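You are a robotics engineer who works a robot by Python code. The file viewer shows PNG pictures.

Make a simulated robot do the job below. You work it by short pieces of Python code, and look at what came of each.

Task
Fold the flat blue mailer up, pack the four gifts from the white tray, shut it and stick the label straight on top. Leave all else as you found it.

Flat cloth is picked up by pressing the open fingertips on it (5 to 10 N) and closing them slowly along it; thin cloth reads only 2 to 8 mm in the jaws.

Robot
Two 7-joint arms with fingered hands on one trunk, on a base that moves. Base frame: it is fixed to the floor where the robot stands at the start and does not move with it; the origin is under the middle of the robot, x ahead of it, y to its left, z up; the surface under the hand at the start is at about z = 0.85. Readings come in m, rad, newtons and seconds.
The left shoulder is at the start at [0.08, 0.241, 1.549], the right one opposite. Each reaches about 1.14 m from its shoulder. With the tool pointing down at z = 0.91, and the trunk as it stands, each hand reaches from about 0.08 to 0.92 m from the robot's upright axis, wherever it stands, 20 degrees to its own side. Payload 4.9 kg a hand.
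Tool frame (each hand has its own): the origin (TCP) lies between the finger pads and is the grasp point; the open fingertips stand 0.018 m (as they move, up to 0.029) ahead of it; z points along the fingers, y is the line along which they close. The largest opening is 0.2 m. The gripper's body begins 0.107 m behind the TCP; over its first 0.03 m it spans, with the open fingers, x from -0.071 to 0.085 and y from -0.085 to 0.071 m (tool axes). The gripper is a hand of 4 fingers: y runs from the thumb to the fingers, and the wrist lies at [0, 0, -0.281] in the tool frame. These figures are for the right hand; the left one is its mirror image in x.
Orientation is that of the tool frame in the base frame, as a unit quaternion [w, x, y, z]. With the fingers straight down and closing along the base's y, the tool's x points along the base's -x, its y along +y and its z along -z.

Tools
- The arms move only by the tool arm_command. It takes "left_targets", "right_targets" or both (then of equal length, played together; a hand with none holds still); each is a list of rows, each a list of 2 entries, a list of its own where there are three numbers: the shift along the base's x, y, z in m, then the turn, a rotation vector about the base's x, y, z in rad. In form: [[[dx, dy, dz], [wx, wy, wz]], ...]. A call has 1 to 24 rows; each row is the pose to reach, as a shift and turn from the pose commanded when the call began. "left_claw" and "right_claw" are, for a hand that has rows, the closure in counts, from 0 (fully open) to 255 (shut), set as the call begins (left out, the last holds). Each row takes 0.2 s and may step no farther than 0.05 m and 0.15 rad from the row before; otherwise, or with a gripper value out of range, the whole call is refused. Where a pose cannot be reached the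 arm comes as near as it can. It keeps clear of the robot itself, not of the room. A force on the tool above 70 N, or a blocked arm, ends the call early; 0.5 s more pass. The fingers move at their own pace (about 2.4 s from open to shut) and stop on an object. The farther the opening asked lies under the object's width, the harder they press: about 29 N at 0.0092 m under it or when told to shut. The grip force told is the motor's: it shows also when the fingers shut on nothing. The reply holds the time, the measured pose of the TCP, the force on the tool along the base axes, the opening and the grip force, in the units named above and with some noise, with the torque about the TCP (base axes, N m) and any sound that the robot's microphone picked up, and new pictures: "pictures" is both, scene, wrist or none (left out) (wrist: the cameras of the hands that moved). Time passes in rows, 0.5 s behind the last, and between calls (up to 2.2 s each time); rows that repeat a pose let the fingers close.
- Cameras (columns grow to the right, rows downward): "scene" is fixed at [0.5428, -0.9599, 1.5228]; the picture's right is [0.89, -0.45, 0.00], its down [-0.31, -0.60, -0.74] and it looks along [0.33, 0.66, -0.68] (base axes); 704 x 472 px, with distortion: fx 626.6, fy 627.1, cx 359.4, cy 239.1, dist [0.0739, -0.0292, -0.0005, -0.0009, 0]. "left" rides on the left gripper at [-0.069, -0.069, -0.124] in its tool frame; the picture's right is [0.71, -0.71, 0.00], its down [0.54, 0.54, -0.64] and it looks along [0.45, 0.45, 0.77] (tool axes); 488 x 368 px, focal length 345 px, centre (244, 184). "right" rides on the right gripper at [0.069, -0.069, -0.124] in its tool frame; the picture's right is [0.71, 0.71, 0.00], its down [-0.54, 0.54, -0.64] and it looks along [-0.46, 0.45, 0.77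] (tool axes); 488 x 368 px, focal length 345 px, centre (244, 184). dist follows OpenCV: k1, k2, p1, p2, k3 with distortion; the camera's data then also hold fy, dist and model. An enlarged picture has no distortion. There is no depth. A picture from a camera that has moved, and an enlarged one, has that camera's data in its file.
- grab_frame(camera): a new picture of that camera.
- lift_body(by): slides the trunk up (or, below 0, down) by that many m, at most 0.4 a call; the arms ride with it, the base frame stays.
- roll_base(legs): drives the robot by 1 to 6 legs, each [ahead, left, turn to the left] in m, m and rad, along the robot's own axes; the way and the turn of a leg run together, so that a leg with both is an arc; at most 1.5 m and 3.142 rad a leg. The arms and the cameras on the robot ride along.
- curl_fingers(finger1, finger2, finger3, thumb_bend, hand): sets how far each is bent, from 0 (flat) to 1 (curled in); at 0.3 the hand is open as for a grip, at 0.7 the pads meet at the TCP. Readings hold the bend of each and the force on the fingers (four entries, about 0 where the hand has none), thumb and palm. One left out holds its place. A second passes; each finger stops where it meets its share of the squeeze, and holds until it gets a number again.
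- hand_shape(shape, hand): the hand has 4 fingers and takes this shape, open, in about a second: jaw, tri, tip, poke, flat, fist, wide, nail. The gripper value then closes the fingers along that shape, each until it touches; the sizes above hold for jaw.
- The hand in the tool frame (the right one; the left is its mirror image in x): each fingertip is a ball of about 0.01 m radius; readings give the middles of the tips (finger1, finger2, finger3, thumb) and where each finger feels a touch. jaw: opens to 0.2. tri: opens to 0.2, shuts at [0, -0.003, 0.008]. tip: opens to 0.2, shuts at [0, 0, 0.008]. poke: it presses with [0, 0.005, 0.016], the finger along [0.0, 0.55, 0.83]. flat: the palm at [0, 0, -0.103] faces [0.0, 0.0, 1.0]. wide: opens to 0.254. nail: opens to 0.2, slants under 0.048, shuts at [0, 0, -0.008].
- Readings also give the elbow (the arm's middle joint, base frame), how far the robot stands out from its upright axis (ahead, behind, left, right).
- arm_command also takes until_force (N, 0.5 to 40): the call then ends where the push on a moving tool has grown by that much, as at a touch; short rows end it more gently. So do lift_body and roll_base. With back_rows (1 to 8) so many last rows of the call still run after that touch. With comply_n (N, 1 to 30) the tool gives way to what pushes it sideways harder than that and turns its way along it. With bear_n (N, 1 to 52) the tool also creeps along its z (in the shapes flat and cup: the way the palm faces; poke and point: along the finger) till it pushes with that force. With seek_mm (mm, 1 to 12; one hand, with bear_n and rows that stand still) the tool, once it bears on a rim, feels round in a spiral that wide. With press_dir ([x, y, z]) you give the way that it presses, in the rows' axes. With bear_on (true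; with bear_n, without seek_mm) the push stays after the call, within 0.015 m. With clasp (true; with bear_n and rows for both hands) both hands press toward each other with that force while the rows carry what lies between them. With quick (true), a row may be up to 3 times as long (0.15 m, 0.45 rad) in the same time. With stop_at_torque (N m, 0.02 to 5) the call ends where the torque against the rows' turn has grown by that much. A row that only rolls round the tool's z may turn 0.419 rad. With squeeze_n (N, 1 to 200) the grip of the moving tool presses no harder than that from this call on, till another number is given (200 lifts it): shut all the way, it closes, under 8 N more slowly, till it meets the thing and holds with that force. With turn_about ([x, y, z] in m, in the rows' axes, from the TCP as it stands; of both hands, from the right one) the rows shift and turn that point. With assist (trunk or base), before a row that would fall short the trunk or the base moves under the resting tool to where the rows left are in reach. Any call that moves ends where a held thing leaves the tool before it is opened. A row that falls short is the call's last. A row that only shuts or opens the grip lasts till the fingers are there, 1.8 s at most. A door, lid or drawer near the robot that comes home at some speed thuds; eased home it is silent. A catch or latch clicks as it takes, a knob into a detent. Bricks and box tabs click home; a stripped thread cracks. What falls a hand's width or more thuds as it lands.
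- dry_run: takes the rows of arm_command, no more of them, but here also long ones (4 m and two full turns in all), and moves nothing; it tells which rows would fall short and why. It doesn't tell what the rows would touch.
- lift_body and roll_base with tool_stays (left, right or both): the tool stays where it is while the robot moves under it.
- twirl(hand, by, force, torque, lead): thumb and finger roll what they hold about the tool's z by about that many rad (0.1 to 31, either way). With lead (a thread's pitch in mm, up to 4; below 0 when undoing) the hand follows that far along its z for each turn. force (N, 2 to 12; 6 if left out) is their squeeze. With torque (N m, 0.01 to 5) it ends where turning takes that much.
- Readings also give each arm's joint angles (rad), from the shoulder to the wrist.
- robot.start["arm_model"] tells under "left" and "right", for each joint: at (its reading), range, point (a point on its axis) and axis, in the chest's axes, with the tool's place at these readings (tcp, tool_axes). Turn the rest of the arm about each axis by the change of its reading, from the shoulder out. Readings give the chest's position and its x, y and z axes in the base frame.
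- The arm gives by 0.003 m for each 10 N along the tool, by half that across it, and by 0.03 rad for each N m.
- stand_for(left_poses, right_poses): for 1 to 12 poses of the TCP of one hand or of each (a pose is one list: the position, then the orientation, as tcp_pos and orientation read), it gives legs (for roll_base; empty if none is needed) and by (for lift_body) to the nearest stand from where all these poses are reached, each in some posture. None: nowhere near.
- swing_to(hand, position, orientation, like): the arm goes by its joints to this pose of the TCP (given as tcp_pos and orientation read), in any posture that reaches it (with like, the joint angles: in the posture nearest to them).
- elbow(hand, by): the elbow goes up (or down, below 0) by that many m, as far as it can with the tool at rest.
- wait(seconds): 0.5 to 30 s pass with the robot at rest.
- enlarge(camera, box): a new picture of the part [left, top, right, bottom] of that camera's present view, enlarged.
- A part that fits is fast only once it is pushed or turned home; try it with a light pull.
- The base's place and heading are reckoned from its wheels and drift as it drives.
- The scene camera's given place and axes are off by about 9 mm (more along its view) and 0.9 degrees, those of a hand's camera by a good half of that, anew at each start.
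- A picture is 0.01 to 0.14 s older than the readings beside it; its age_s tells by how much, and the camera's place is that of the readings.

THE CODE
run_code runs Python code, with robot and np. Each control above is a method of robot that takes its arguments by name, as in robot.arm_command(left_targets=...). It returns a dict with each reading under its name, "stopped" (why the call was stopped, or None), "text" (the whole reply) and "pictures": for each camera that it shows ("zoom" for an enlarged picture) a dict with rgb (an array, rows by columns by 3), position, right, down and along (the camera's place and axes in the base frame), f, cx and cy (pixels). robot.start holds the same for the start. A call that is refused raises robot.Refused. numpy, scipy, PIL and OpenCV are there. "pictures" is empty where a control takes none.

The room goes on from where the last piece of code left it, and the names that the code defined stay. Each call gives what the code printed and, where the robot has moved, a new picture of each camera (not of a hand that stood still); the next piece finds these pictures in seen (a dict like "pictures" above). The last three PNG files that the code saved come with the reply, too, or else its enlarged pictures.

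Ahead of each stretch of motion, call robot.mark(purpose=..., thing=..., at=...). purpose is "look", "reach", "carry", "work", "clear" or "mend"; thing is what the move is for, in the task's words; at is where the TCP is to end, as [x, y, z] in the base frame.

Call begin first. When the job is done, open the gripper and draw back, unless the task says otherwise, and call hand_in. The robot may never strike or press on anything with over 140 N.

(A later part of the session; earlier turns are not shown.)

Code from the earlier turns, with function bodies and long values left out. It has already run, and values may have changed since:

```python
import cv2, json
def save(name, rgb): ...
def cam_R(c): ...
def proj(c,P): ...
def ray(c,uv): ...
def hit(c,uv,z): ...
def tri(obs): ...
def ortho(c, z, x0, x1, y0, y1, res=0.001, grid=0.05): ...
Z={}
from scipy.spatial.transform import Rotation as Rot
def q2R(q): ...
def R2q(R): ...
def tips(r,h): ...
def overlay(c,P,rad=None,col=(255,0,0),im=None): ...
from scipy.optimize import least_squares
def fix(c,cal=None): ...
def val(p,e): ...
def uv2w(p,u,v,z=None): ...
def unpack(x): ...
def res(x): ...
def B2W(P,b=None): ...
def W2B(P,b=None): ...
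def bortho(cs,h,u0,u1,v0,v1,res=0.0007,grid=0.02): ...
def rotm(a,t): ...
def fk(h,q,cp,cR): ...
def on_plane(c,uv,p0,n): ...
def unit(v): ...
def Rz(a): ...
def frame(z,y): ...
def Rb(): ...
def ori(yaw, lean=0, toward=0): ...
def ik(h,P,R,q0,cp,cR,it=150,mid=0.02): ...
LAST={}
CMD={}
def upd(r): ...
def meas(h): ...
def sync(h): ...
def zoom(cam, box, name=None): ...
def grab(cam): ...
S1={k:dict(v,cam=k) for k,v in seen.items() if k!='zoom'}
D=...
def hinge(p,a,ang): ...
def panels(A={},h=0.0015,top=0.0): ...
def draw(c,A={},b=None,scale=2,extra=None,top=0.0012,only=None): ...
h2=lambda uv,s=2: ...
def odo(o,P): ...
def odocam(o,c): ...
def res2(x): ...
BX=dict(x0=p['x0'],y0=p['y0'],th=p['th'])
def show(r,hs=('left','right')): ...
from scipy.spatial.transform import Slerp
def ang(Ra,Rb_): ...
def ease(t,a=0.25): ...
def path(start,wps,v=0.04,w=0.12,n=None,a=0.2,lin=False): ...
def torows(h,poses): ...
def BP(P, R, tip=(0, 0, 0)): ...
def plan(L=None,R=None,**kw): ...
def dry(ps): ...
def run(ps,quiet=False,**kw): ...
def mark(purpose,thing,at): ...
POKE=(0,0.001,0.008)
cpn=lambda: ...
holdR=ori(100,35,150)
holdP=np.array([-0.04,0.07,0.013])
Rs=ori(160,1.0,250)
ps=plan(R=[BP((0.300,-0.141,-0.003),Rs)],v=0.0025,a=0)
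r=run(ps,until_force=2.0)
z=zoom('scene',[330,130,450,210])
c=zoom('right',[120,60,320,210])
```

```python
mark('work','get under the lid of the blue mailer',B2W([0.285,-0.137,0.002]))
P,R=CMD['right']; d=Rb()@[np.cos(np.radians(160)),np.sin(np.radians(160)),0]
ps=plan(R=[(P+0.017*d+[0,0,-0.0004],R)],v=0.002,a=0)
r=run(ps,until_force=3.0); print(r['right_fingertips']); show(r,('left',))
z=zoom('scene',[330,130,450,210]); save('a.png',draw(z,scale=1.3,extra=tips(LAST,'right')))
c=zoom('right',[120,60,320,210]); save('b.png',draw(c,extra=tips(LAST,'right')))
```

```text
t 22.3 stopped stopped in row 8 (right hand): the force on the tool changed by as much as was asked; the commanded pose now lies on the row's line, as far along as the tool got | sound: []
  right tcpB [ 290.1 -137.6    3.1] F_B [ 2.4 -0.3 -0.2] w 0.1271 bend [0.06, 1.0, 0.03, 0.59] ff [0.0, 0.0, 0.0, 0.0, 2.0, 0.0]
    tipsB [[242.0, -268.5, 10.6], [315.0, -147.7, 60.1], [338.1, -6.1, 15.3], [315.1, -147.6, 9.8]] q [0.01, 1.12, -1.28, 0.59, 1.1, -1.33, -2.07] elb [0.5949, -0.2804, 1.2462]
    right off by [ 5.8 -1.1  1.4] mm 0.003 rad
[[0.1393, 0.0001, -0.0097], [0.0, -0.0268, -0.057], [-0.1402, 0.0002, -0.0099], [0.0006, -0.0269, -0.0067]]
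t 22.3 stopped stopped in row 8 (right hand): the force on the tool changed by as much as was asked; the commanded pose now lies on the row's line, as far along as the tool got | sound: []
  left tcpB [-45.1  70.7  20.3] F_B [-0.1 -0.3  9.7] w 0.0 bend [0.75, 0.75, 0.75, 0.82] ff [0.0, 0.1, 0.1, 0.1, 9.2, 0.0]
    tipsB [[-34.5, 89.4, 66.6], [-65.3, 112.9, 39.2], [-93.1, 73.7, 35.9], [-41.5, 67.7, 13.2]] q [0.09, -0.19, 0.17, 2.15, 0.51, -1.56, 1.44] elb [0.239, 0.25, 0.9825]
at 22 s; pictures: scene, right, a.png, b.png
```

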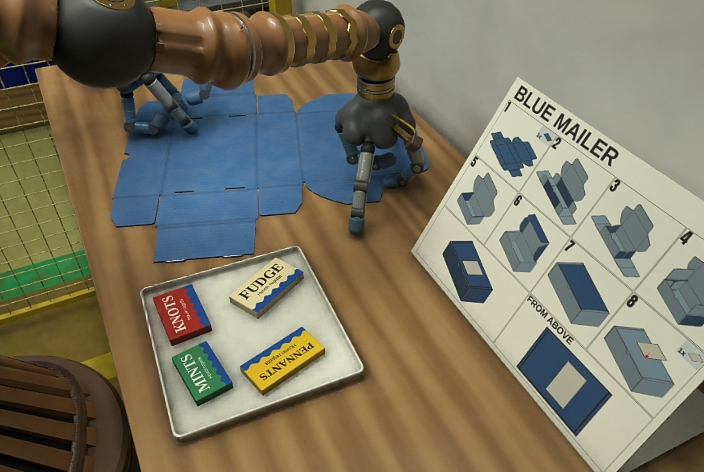

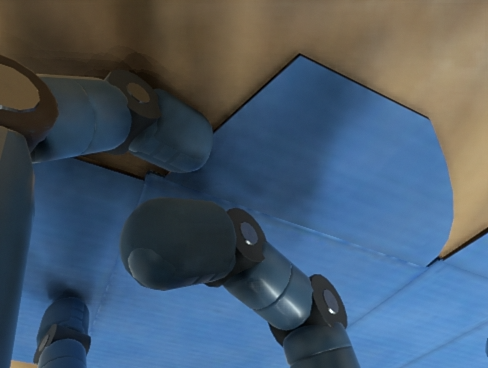

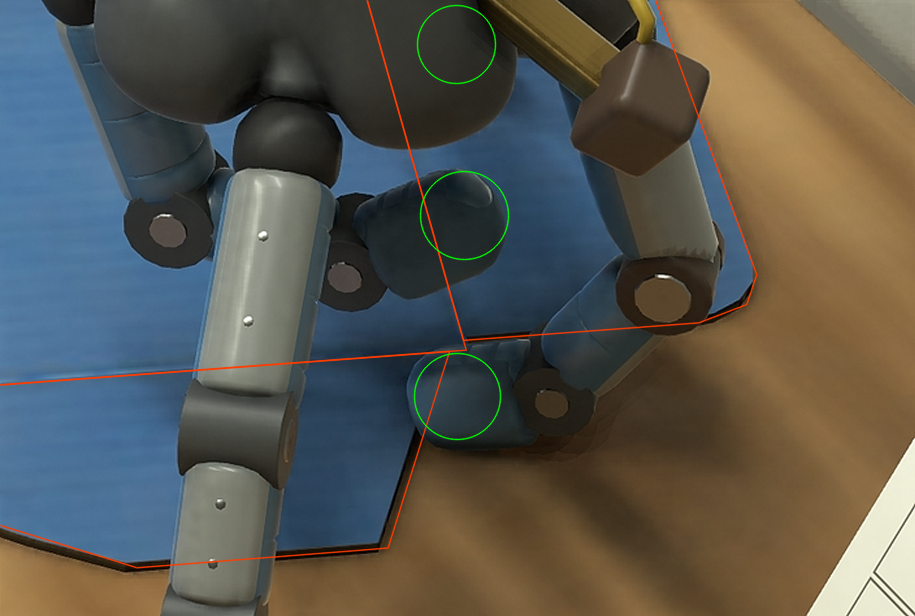

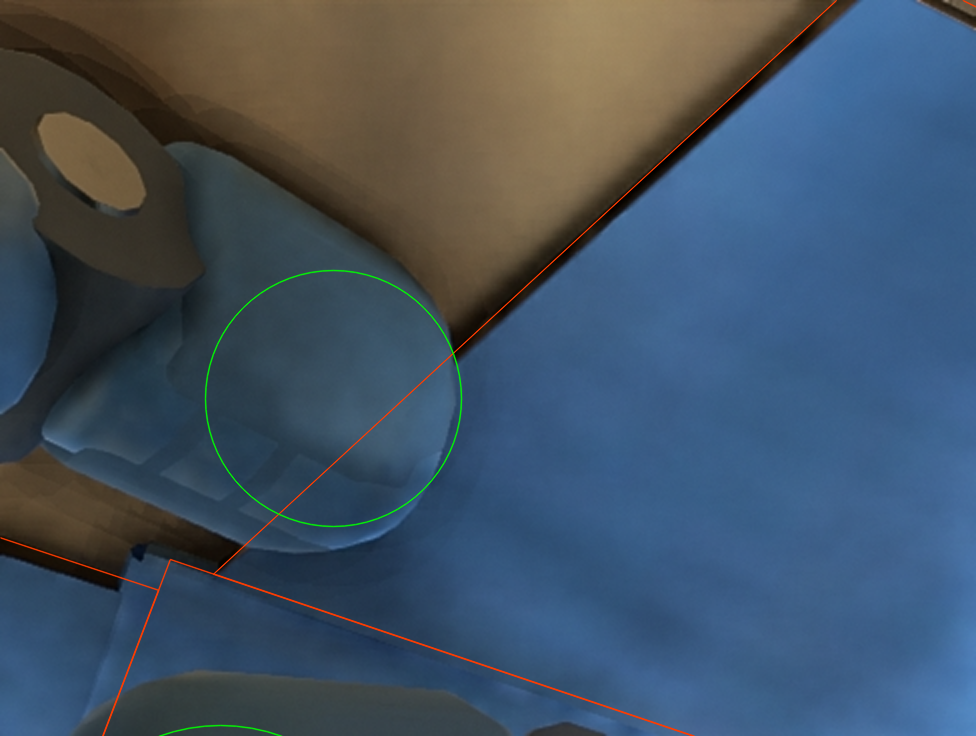

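```python
def about(pose,pB,aB,deg,rot=None):
    P,R=pose; c=B2W(pB); a=Rb()@np.asarray(aB,float); M=rotm(a,np.radians(deg))
    return c+M@(P-c),(M if rot is None else rotm(a,np.radians(rot)))@R
BACK=([D['W2'],0,0.0015],[0,-1,0]); FRONT=([-D['W2'],0,0.0015],[0,1,0])
mark('work','raise the back wall and lid of the blue mailer',B2W([0.285,-0.137,0.03]))
P,R=CMD['right']; base0=(P+0.001*d,R)
ps=plan(R=[about(base0,*BACK,a) for a in(0.5,2,4,7)],v=0.004)
r=run(ps); print(r['right_fingertips'], r['right_force'])
z=zoom('scene',[280,100,450,215]); save('a.png',draw(z,scale=1.3,extra=tips(LAST,'right')))
c=zoom('right',[120,60,320,210]); save('b.png',draw(c,extra=tips(LAST,'right')))
```

```text
t 24.2 stopped None | sound: []
  right tcpB [ 287.1 -138.1   26.4] F_B [ 0.5 -0.8 -0.3] w 0.127 bend [0.06, 1.0, 0.03, 0.59] ff [0.1, 0.0, 0.0, 0.0, 0.1, 0.1]
    tipsB [[238.3, -269.0, 27.8], [305.0, -148.3, 85.9], [333.4, -6.7, 44.4], [310.4, -146.2, 36.8]] q [0.16, 1.09, -1.35, 0.92, 0.97, -1.35, -1.88] elb [0.5768, -0.339, 1.2286]
    right off by [-0.3 -0.8 -1.9] mm 0.003 rad
[[0.1393, 0.0001, -0.0097], [0.0, -0.0268, -0.057], [-0.1402, 0.0002, -0.0099], [-0.001, -0.0257, -0.0076]] [0.2, -0.9, -0.3]
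at 24 s; pictures: scene, right, a.png, b.png
```

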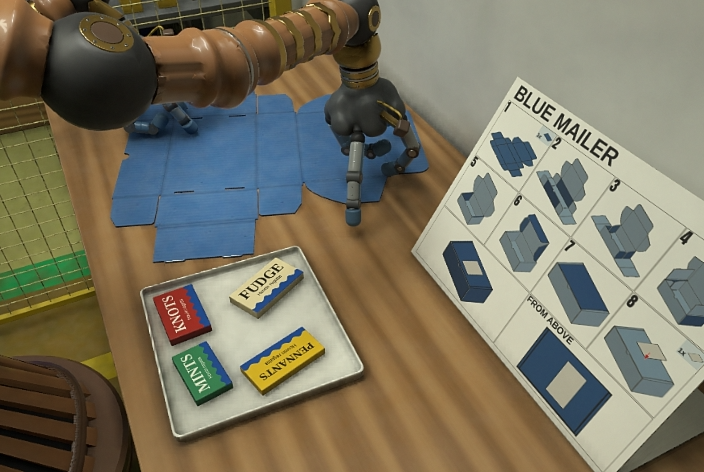

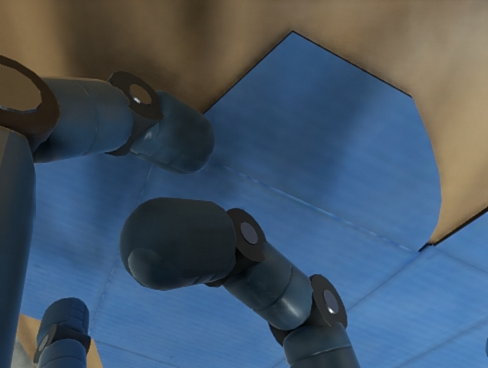

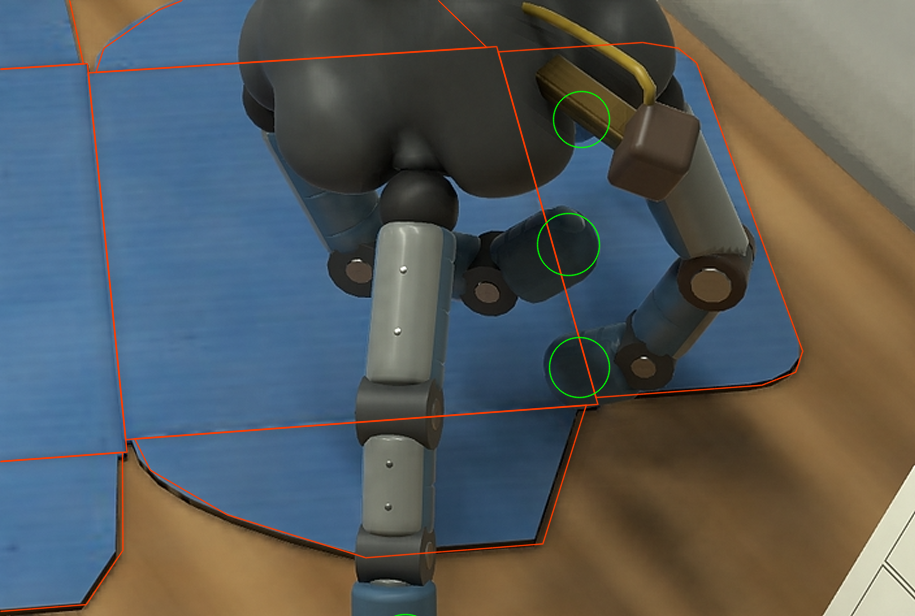

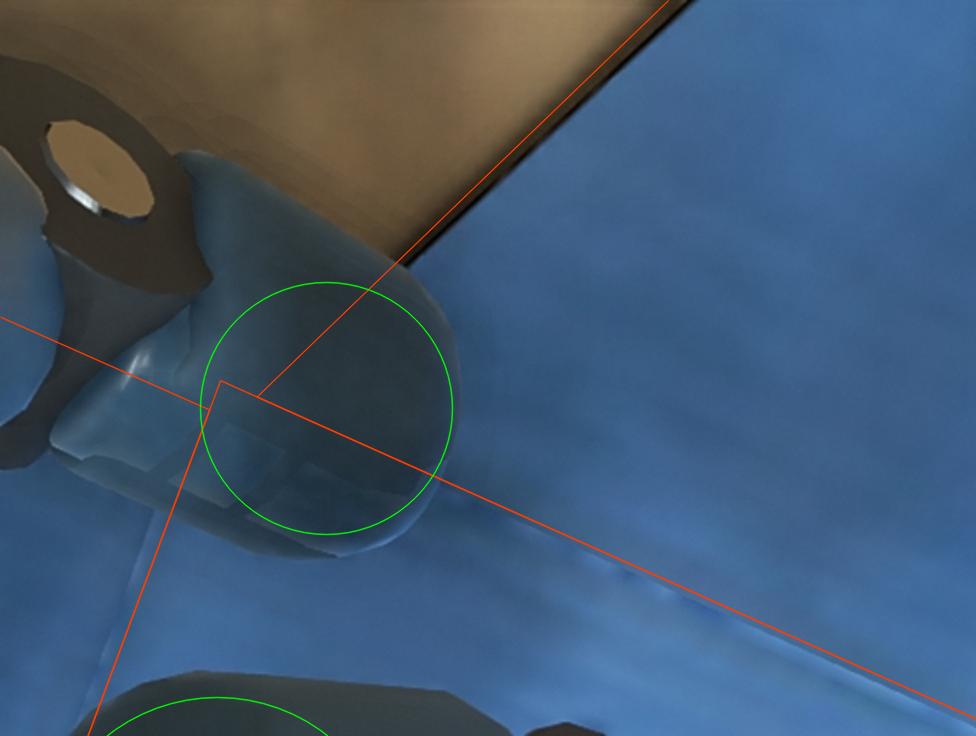

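```python
z=zoom('scene',[295,160,412,239],'a.png')
c=zoom('right',[200,10,320,100],'b.png')
z2=zoom('scene',[105,185,222,264],'c.png')
```

```text
at 24 s; pictures: a.png, b.png, c.png
```

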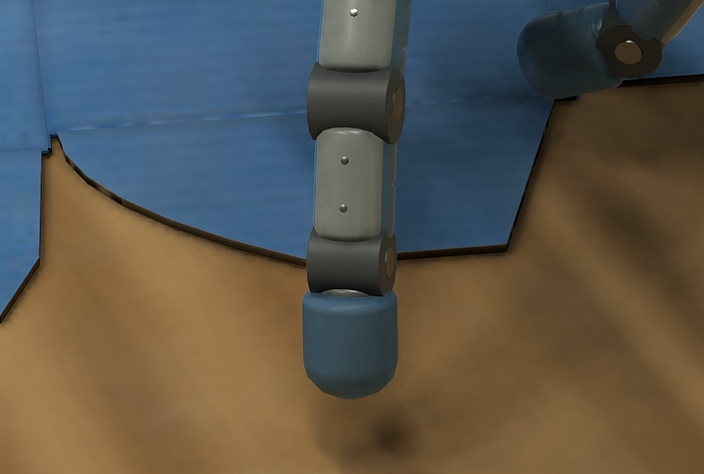

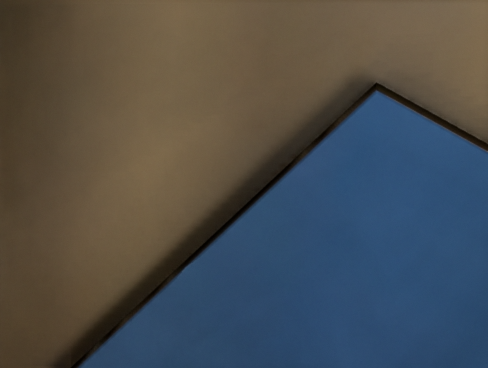

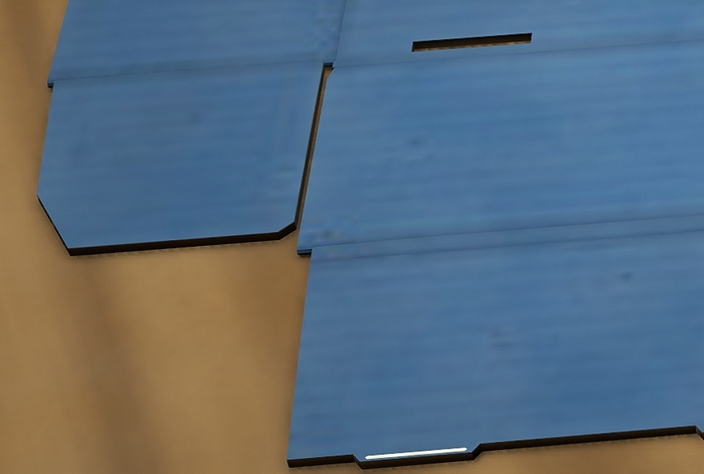

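```python
mark('mend','get under the lid of the blue mailer',B2W([0.289,-0.139,0.004]))
e0=np.array([0.3055,-0.145,0]); dB=np.array([np.cos(np.radians(160)),np.sin(np.radians(160)),0])
Rs=ori(160,4.0,-20)
ps=plan(R=[BP(e0-0.016*dB+[0,0,0.024],Rs,(0,-0.0315,-0.009))],n=8)
r=run(ps,right_claw=200); print(r['right_fingertips'],r['right_shape'])
z=zoom('scene',[330,130,450,210]); save('a.png',draw(z,scale=1.3,extra=tips(LAST,'right')))
c=zoom('right',[120,90,340,255]); save('b.png',draw(c,extra=tips(LAST,'right')))
```

```text
t 26.7 stopped None | sound: []
  right tcpB [ 290.1 -139.7   15.7] F_B [-0.2 -0.7  0. ] w 0.0425 bend [0.0, 0.67, 0.0, 0.56] ff [0.0, 0.1, 0.0, 0.0, 0.0, 0.0]
    tipsB [[240.9, -276.7, 28.6], [261.4, -129.3, 26.8], [341.7, -3.1, 28.7], [320.0, -150.8, 21.7]] q [-0.05, 1.16, -1.23, 0.44, 1.15, -1.37, -2.17] elb [0.6062, -0.2564, 1.2612]
    right off by [-0.3 -0.2 -1.5] mm 0.003 rad
[[0.1456, -0.0002, -0.0128], [0.0002, 0.0312, -0.009], [-0.146, -0.0004, -0.0132], [0.0001, -0.0314, -0.0082]] nail
at 27 s; pictures: scene, right, a.png, b.png
```

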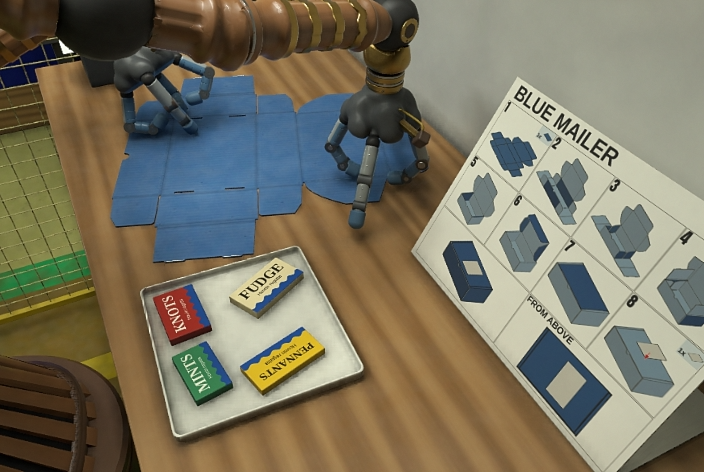

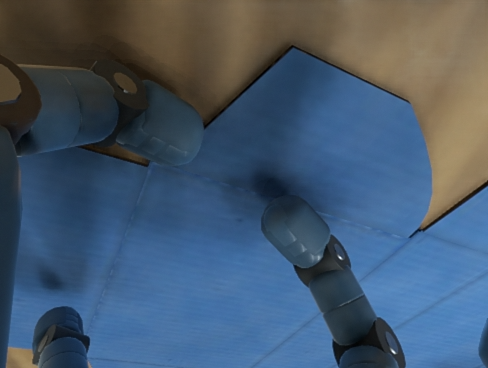

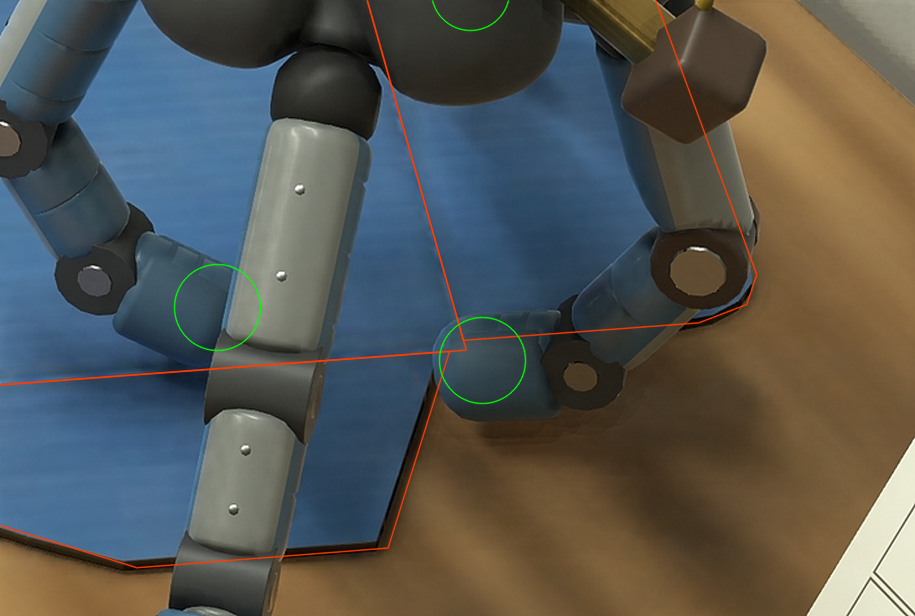

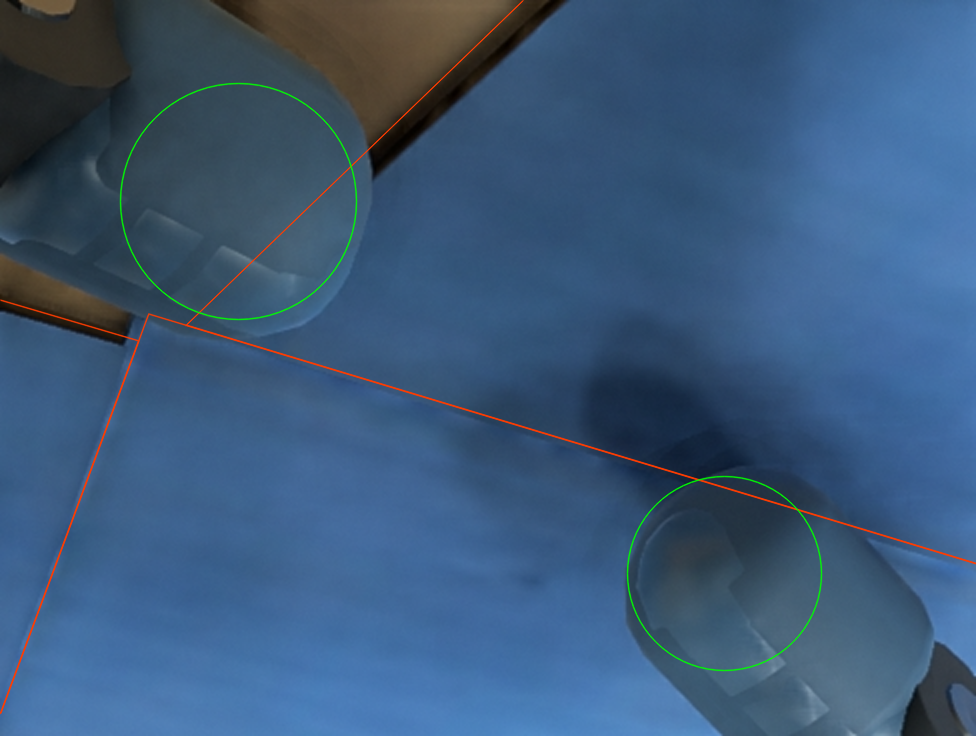

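```python
Rs=ori(160,2.0,-20)
ps=plan(R=[BP(e0-0.015*dB+[0,0,0.0145],Rs,(0,-0.0315,-0.009))],n=3)
P,R=ps['right'][-1]; ps['right']+=[(P-[0,0,0.0012*i],R) for i in range(1,8)]
r=run(ps,until_force=2.5); print(r['right_fingertips'])
r=upd(robot.arm_command(right_targets=[[[0,0,0],[0,0,0]]]*3,bear_n=3,press_dir=[0,0,-1])); sync('right'); show(r,('right',)); print(r['text'])
z=zoom('scene',[330,130,450,210]); save('a.png',draw(z,scale=1.3,extra=tips(LAST,'right')))
c=zoom('right',[120,90,340,255]); save('b.png',draw(c,extra=tips(LAST,'right')))
```

```text
t 28.7 stopped stopped in row 7 (right hand): the force on the tool changed by as much as was asked; the commanded pose now lies on the row's line, as far along as the tool got | sound: []
  right tcpB [ 288.3 -139.2    2.2] F_B [-0.7  0.4  1.7] w 0.043 bend [0.0, 0.67, 0.0, 0.56] ff [0.0, 1.3, 0.0, 0.0, 0.0, 0.0]
    tipsB [[239.3, -276.4, 14.5], [259.3, -128.9, 12.5], [339.1, -2.4, 15.9], [318.1, -150.2, 9.1]] q [-0.03, 1.14, -1.24, 0.49, 1.12, -1.35, -2.14] elb [0.5987, -0.2612, 1.2525]
    right off by [-1.4  0.   4. ] mm 0.006 rad
[[0.1456, -0.0002, -0.0128], [0.0002, 0.0312, -0.009], [-0.146, -0.0004, -0.0132], [0.0001, -0.0314, -0.0082]]
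t 29.4 stopped None | sound: []
  right tcpB [ 287.6 -137.9    3.6] F_B [-1.2 -0.   3.1] w 0.0421 bend [0.0, 0.66, 0.0, 0.56] ff [0.0, 3.8, 0.0, 0.1, 0.0, 0.0]
    tipsB [[238.3, -275.0, 15.5], [258.6, -127.6, 13.9], [338.6, -1.2, 17.6], [317.4, -148.9, 10.5]] q [-0.04, 1.14, -1.24, 0.48, 1.12, -1.35, -2.14] elb [0.6004, -0.2584, 1.251]
t: 29.4
left_tcp_pos: [0.7439, 0.1436, 0.8701]
left_orientation: [0.215, 0.084, 0.949, -0.213]
left_force: [-0.2, 0.4, 9.5]
left_mean force: [-0.11, 0.44, 8.62]
left_still pressing with: 9
left_moment: [-0.08, -0.03, -0.01]
left_grip_width: 0.0
left_gripper_force: 0.1
left_shape: poke
left_bend: [0.75, 0.75, 0.75, 0.81]
left_finger forces: [0.0, 0.0, 0.0, 0.0, 9.5, 0.0]
left_fingertips: [[-0.0342, -0.0004, -0.0379], [-0.0011, 0.0336, -0.0376], [0.0338, 0.0004, -0.0376], [0.0, -0.0003, 0.0082]]
left_touch: [-, -, -, [0.0056, -0.0021, 0.0194]]
left_joint angles: [0.087, -0.188, 0.166, 2.15, 0.506, -1.555, 1.443]
left_elbow: [0.239, 0.25, 0.9825]
right_tcp_pos: [0.9849, -0.1669, 0.8541]
right_orientation: [-0.006, -0.42, 0.907, 0.02]
right_force: [-1.1, 0.4, 3.1]
right_mean force: [-0.12, 0.3, 3.25]
right_moment: [0.07, 0.07, -0.02]
right_grip_width: 0.0421
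right_gripper_force: 0.1
right_shape: nail
right_bend: [0.0, 0.66, 0.0, 0.56]
right_finger forces: [0.0, 3.8, 0.0, 0.1, 0.0, 0.0]
right_fingertips: [[0.1456, -0.0002, -0.0128], [0.0002, 0.0312, -0.009], [-0.146, -0.0004, -0.0132], [0.0001, -0.0314, -0.0082]]
right_touch: [-, [0.0026, 0.025, 0.0022], -, -]
right_joint angles: [-0.037, 1.138, -1.239, 0.48, 1.121, -1.347, -2.142]
right_elbow: [0.6004, -0.2584, 1.251]
right joints allow a turn about the tool's z of: [5.236, -0.873]
trunk travel left (down, up): [-0.447, 0.393]
robot x, y, heading: [0.1554, 0.0213, -0.204]
stands out: [0.939, 0.3, 0.399, 0.321]
chest position: [0.1618, 0.0193, 1.4284]
chest axes: [[0.9803, -0.1974, -0.0031], [0.1974, 0.9803, -0.0006], [0.0032, 0.0, 1.0]]
at 29 s; pictures: scene, right, a.png, b.png
```

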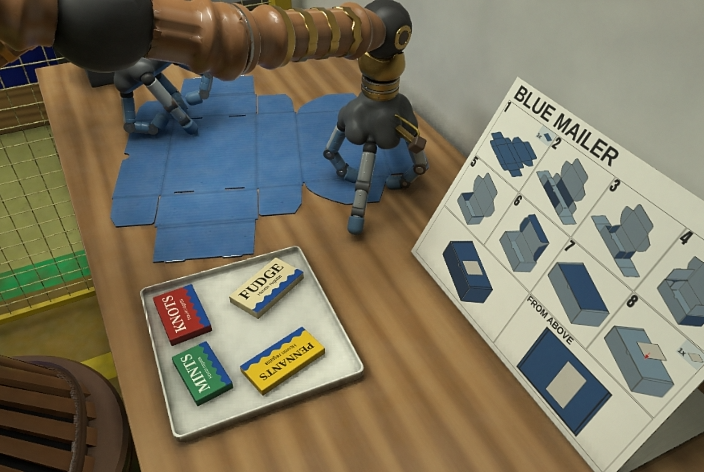

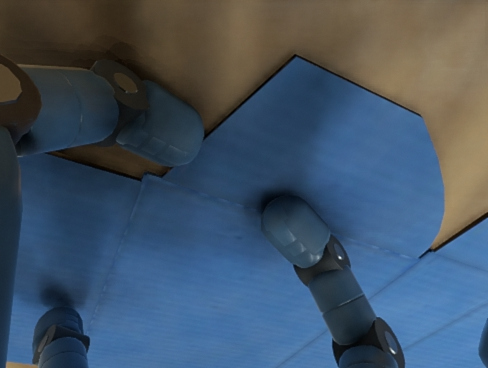

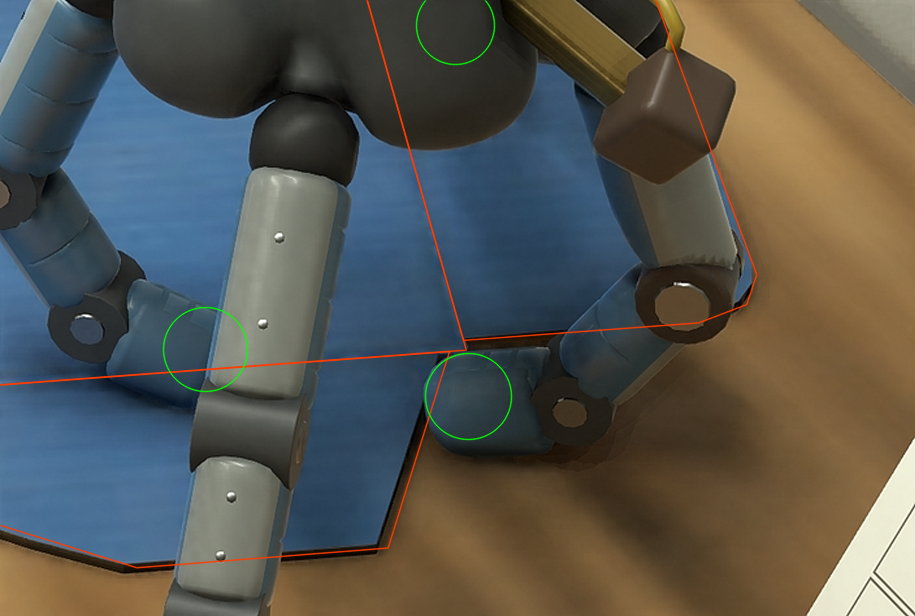

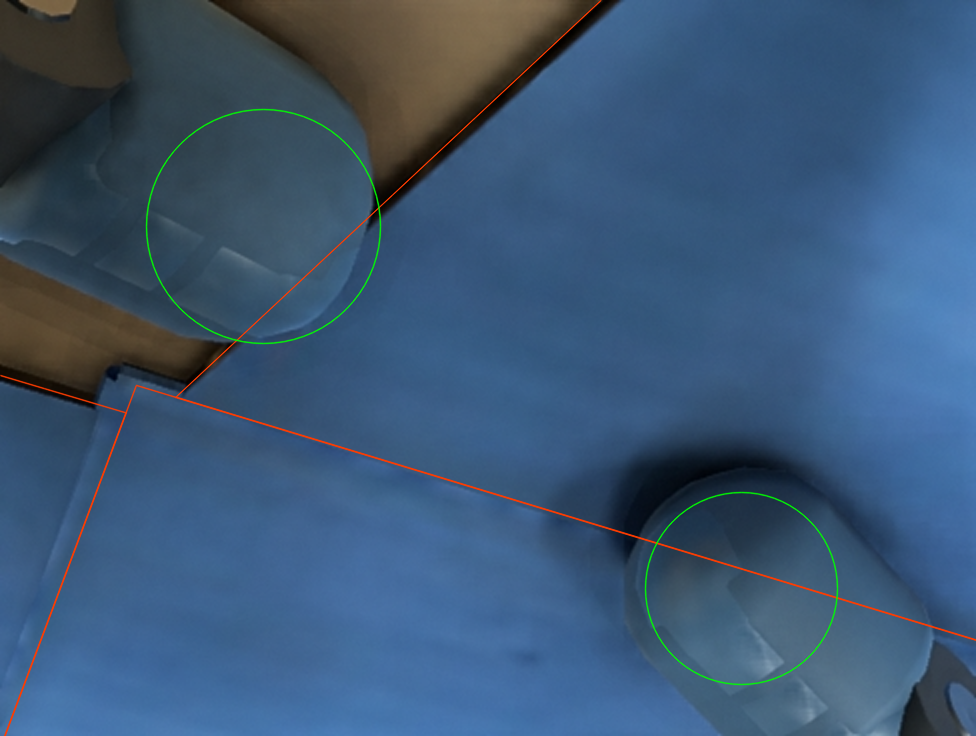

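```python
P,R=CMD['right']; f2=P+R@[0,0.025,0.002]
R2=Rb()@ori(160,4.2,-20); P2=f2-R2@[0,0.025,0.002]+[0,0,0.0008]
ps={'right':[((P+P2)/2,Slerp([0,1],Rot.from_matrix([R,R2]))(0.5).as_matrix()),(P2,R2),(P2,R2)]+[(P2+0.0012*i*d,R2) for i in range(1,9)]}
r=run(ps,bear_n=3,press_dir=[0,0,-1],until_force=6); print(r['right_fingertips'],r.get('right_touch')); show(r,('left',))
z=zoom('scene',[330,130,450,210]); save('a.png',draw(z,scale=1.3,extra=tips(LAST,'right')))
c=zoom('right',[120,90,340,255]); save('b.png',draw(c,extra=tips(LAST,'right')))
```

```text
t 32.1 stopped None | sound: []
  right tcpB [ 283.1 -135.2    4.7] F_B [ 5.6 -1.5  3.3] w 0.0455 bend [0.0, 0.66, 0.0, 0.55] ff [0.0, 0.1, 0.1, 0.1, 6.2, 0.1]
    tipsB [[234.1, -272.3, 17.6], [253.5, -124.4, 14.2], [334.4, 1.5, 17.7], [314.6, -146.8, 9.4]] q [-0.04, 1.14, -1.23, 0.48, 1.13, -1.37, -2.15] elb [0.5981, -0.2603, 1.2533]
    right off by [ 4.5 -0.6  1.1] mm 0.009 rad
[[0.1456, -0.0002, -0.0128], [0.0, 0.0321, -0.0074], [-0.146, -0.0004, -0.0132], [0.0001, -0.0332, -0.0069]] [None, None, None, [0.0004, -0.0287, 0.0011]]
t 32.1 stopped None | sound: []
  left tcpB [-45.7  69.6  19.8] F_B [-1.5  0.2  9.9] w 0.0 bend [0.75, 0.75, 0.75, 0.8] ff [0.0, 0.0, 0.1, 0.0, 9.8, 0.1]
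    tipsB [[-35.1, 88.4, 66.1], [-66.0, 111.8, 38.7], [-93.7, 72.5, 35.4], [-41.6, 67.0, 13.2]] q [0.09, -0.19, 0.17, 2.15, 0.51, -1.56, 1.44] elb [0.239, 0.25, 0.9825]
at 32 s; pictures: scene, right, a.png, b.png
```

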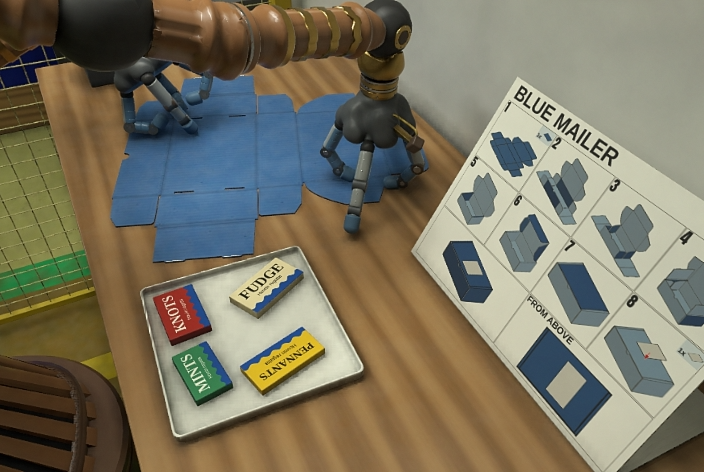

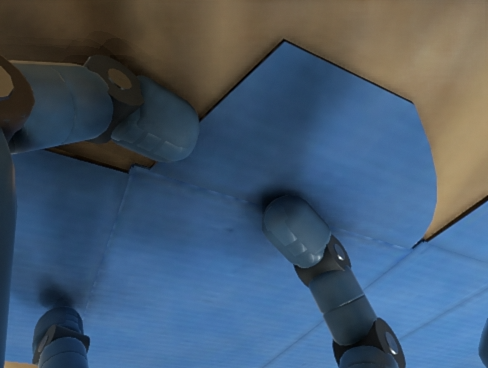

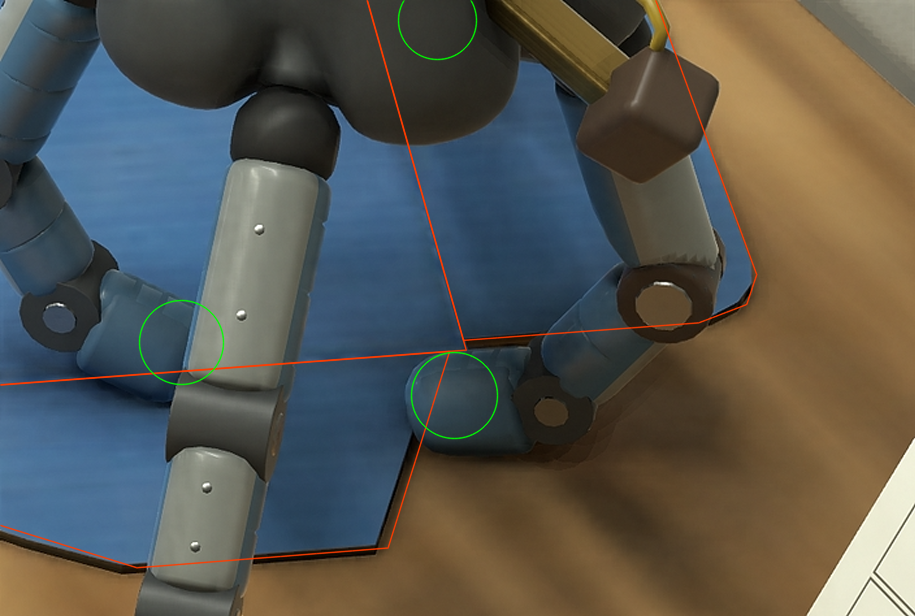

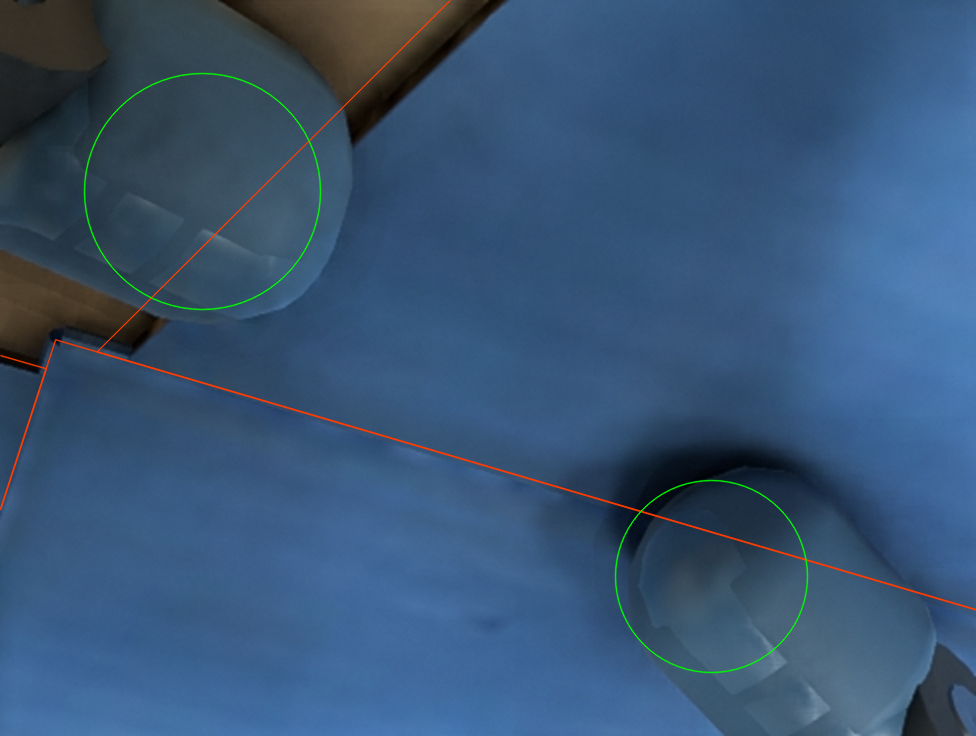

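```python
P,R=CMD['right']
ps=plan(R=[about((P,R),*BACK,a) for a in(1,2,3.5)],n=10,a=0.1)
r=run(ps); print(r['right_fingertips'],r.get('right_touch'))
z=zoom('scene',[300,120,450,220]); save('a.png',draw(z,scale=1.3,extra=tips(LAST,'right')))
c=zoom('right',[120,40,380,235]); save('b.png',draw(c,extra=tips(LAST,'right')))
```

```text
t 34.6 stopped None | sound: []
  right tcpB [ 278.9 -137.    15.2] F_B [ 3.3 -1.8 -0.1] w 0.0422 bend [0.0, 0.66, 0.0, 0.56] ff [0.1, 0.0, 0.1, 0.1, 3.9, 0.1]
    tipsB [[228.7, -273.9, 25.6], [248.8, -126.0, 22.8], [329.8, -0.4, 30.8], [308.3, -147.6, 23.1]] q [0.07, 1.1, -1.27, 0.71, 1.06, -1.39, -2.02] elb [0.5873, -0.3006, 1.2373]
    right off by [-3.7 -1.8 -1.7] mm 0.005 rad
[[0.1456, -0.0002, -0.0128], [0.0, 0.0321, -0.0074], [-0.146, -0.0004, -0.0132], [-0.0003, -0.0312, -0.0081]] [None, None, None, [-0.0011, -0.0253, 0.0004]]
at 35 s; pictures: scene, right, a.png, b.png
```

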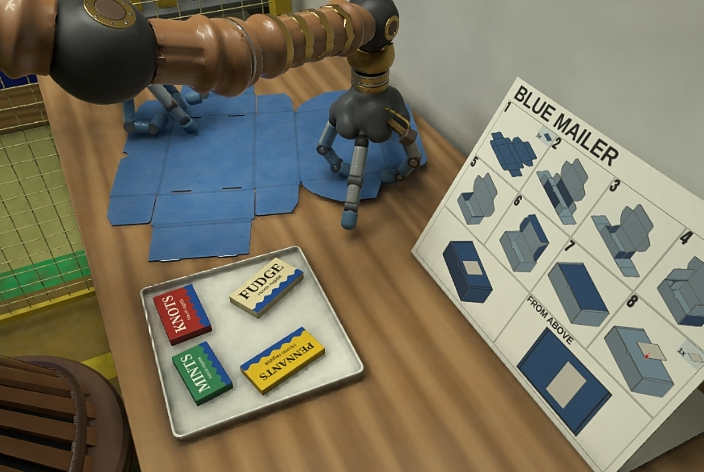

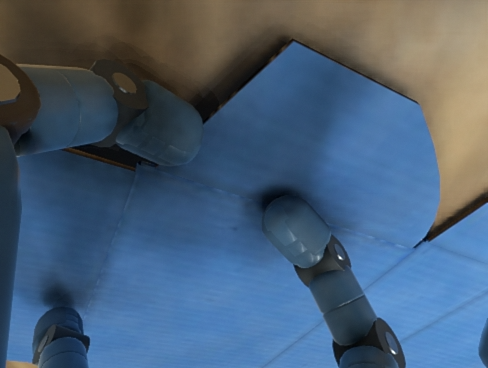

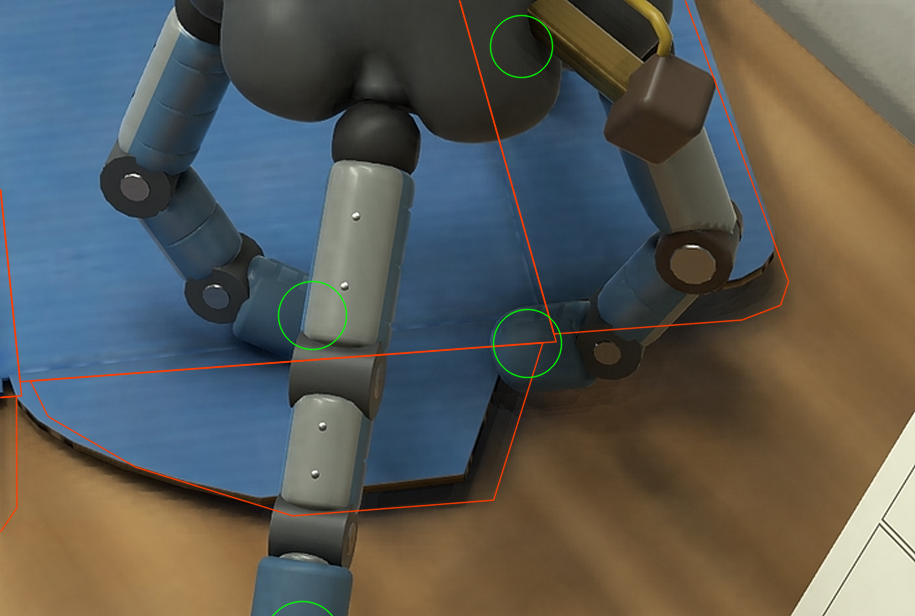

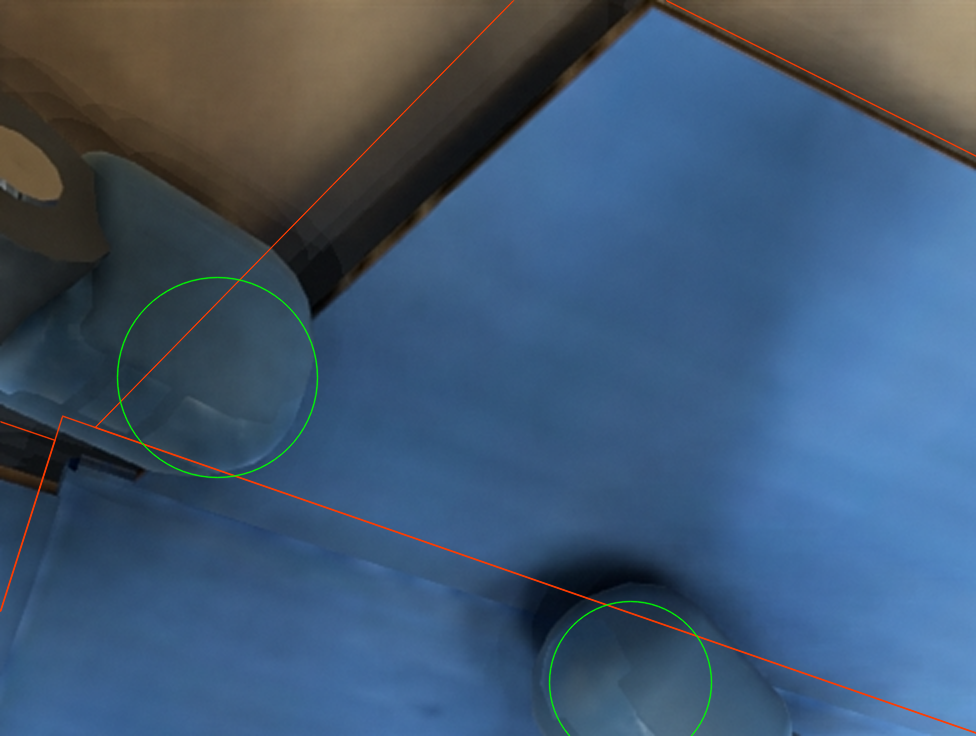

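```python
from scipy.ndimage import map_coordinates, gaussian_filter
def faces(A,b,cam):
    lo=panels(A,top=-0.0014); hi=panels(A,top=0.0014); out={}
    for n in lo:
        a=B2W(lo[n],b); c=B2W(hi[n],b); nrm=(c-a)[0]
        out[n]=c if nrm@(cam['position']-c[0])>0 else a
    return out
def fit(cams,A,free,pose=True,only=None,its=(14,8,5,3),b=None,verbose=True,prior=15):
    A=dict(A); b=dict(BX if b is None else b); cs=[fix(c) for c in cams]
    blue=[]
    for c in cs:
        im=c['rgb'].astype(float); blue.append(gaussian_filter((im[...,2]-im[...,0])/(im.sum(-1)+60),0.8))
    A0=dict(A); b0=dict(b)
    for rad in its:
        obs=[]
        for ci,c in enumerate(cs):
            F=faces(A,b,c); H_,W_=blue[ci].shape; m=np.zeros((H_,W_),np.uint8)
            for n,P in F.items():
                Q=np.vstack([np.linspace(P[i],P[(i+1)%len(P)],5) for i in range(len(P))]); uv=proj(c,Q)
                if abs(uv).max()<8000: cv2.fillPoly(m,[np.round(uv).astype(np.int32)],1)
            m=cv2.morphologyEx(m,cv2.MORPH_CLOSE,np.ones((5,5),np.uint8))
            for n,P in F.items():
                if only and n not in only: continue
                for i in range(len(P)):
                    a,e=P[i],P[(i+1)%len(P)]; k=max(1,int(np.linalg.norm(e-a)/0.008))
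                    for t in (np.arange(k)+0.5)/k:
                        uv,uv2=proj(c,np.array([a+(e-a)*t,a+(e-a)*(t+0.01)])); tg=uv2-uv
                        if not(rad+4<uv[0]<W_-rad-5 and rad+4<uv[1]<H_-rad-5) or np.linalg.norm(tg)<1e-6: continue
                        nn=np.array([tg[1],-tg[0]])/np.linalg.norm(tg); g=lambda s:m[int(round(uv[1]+s*nn[1])),int(round(uv[0]+s*nn[0]))]
                        if g(4)==g(-4): continue
                        if g(4): nn=-nn
                        s=np.arange(-rad-3,rad+3.1,0.5); pr=map_coordinates(blue[ci],[uv[1]+s*nn[1],uv[0]+s*nn[0]],order=1)
                        cr=[j for j in range(5,len(s)-6) if pr[j]>0.07>=pr[j+1] and pr[j-5]>0.14 and pr[j+6]<0.05]
                        if not cr: continue
                        j=min(cr,key=lambda j:abs(s[j])); s0=s[j]+0.5*(pr[j]-0.07)/(pr[j]-pr[j+1])
                        obs.append((ci,n,i,t,uv+s0*nn,nn,(a-c['position'])@c['along']/c['f']))
        def un(x):
            A2=dict(A); A2.update({k:x[3+j] for j,k in enumerate(free)})
            return A2,(dict(x0=x[0]/1e3,y0=x[1]/1e3,th=x[2]/100) if pose else b)
        def rs(x):
            A2,b2=un(x); r=[]
            for ci,c in enumerate(cs):
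                F=faces(A2,b2,c); o=[q for q in obs if q[0]==ci]
                if not o: continue
                P=np.array([F[n][i]*(1-t)+F[n][(i+1)%len(F[n])]*t for _,n,i,t,*_r in o]); uv=proj(c,P)
                r+=list(((uv-np.array([q[4] for q in o]))*np.array([q[5] for q in o])).sum(1)*np.array([q[6] for q in o])*1e3)
            return np.r_[r,(x[:3]-[b0['x0']*1e3,b0['y0']*1e3,b0['th']*100])/[10,10,5],[(x[3+j]-A0.get(k,0))/prior for j,k in enumerate(free)]]
        s_=least_squares(rs,np.r_[b['x0']*1e3,b['y0']*1e3,b['th']*100,[A.get(k,0.) for k in free]],loss='cauchy',f_scale=1.5,diff_step=None,max_nfev=15)
        A,b=un(s_.x)
    if verbose: print('fit',{k:round(float(v),4) for k,v in b.items()},{k:round(float(A[k]),1) for k in free},'n',len(obs),'med %.2f mm'%np.median(abs(s_.fun[:len(obs)])))
    return A,b
# how the same fit reads the untouched blank: gives the scene camera's bias
_,bs=fit([Z['s5']],{},[]); _,br=fit([S1['right']],{},[]); print(BX)
z=zoom('scene',[95,70,440,275]); c=grab('right')
A,b=fit([z],{'back':3},['back','lid','dustR']); A2,b2=fit([c],A,['back','lid','dustR'],b=b)
save('a.png',draw(z,A,b,scale=1.5)); save('b.png',draw(c,A2,b2))
```

```text
fit {'x0': 0.7627, 'y0': 0.0621, 'th': -0.3536} {} n 201 med 0.70 mm
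fit {'x0': 0.7621, 'y0': 0.0611, 'th': -0.3563} {} n 137 med 0.68 mm
{'x0': np.float64(0.762690409657982), 'y0': np.float64(0.06195020842113109), 'th': np.float64(-0.35304266011165736)}
fit {'x0': 0.7596, 'y0': 0.065, 'th': -0.367} {'back': 1.4, 'lid': 2.1, 'dustR': 1.0} n 185 med 0.69 mm
fit {'x0': 0.7604, 'y0': 0.0641, 'th': -0.3663} {'back': 1.7, 'lid': 1.9, 'dustR': 2.6} n 31 med 0.14 mm
at 35 s; pictures: a.png, b.png
```

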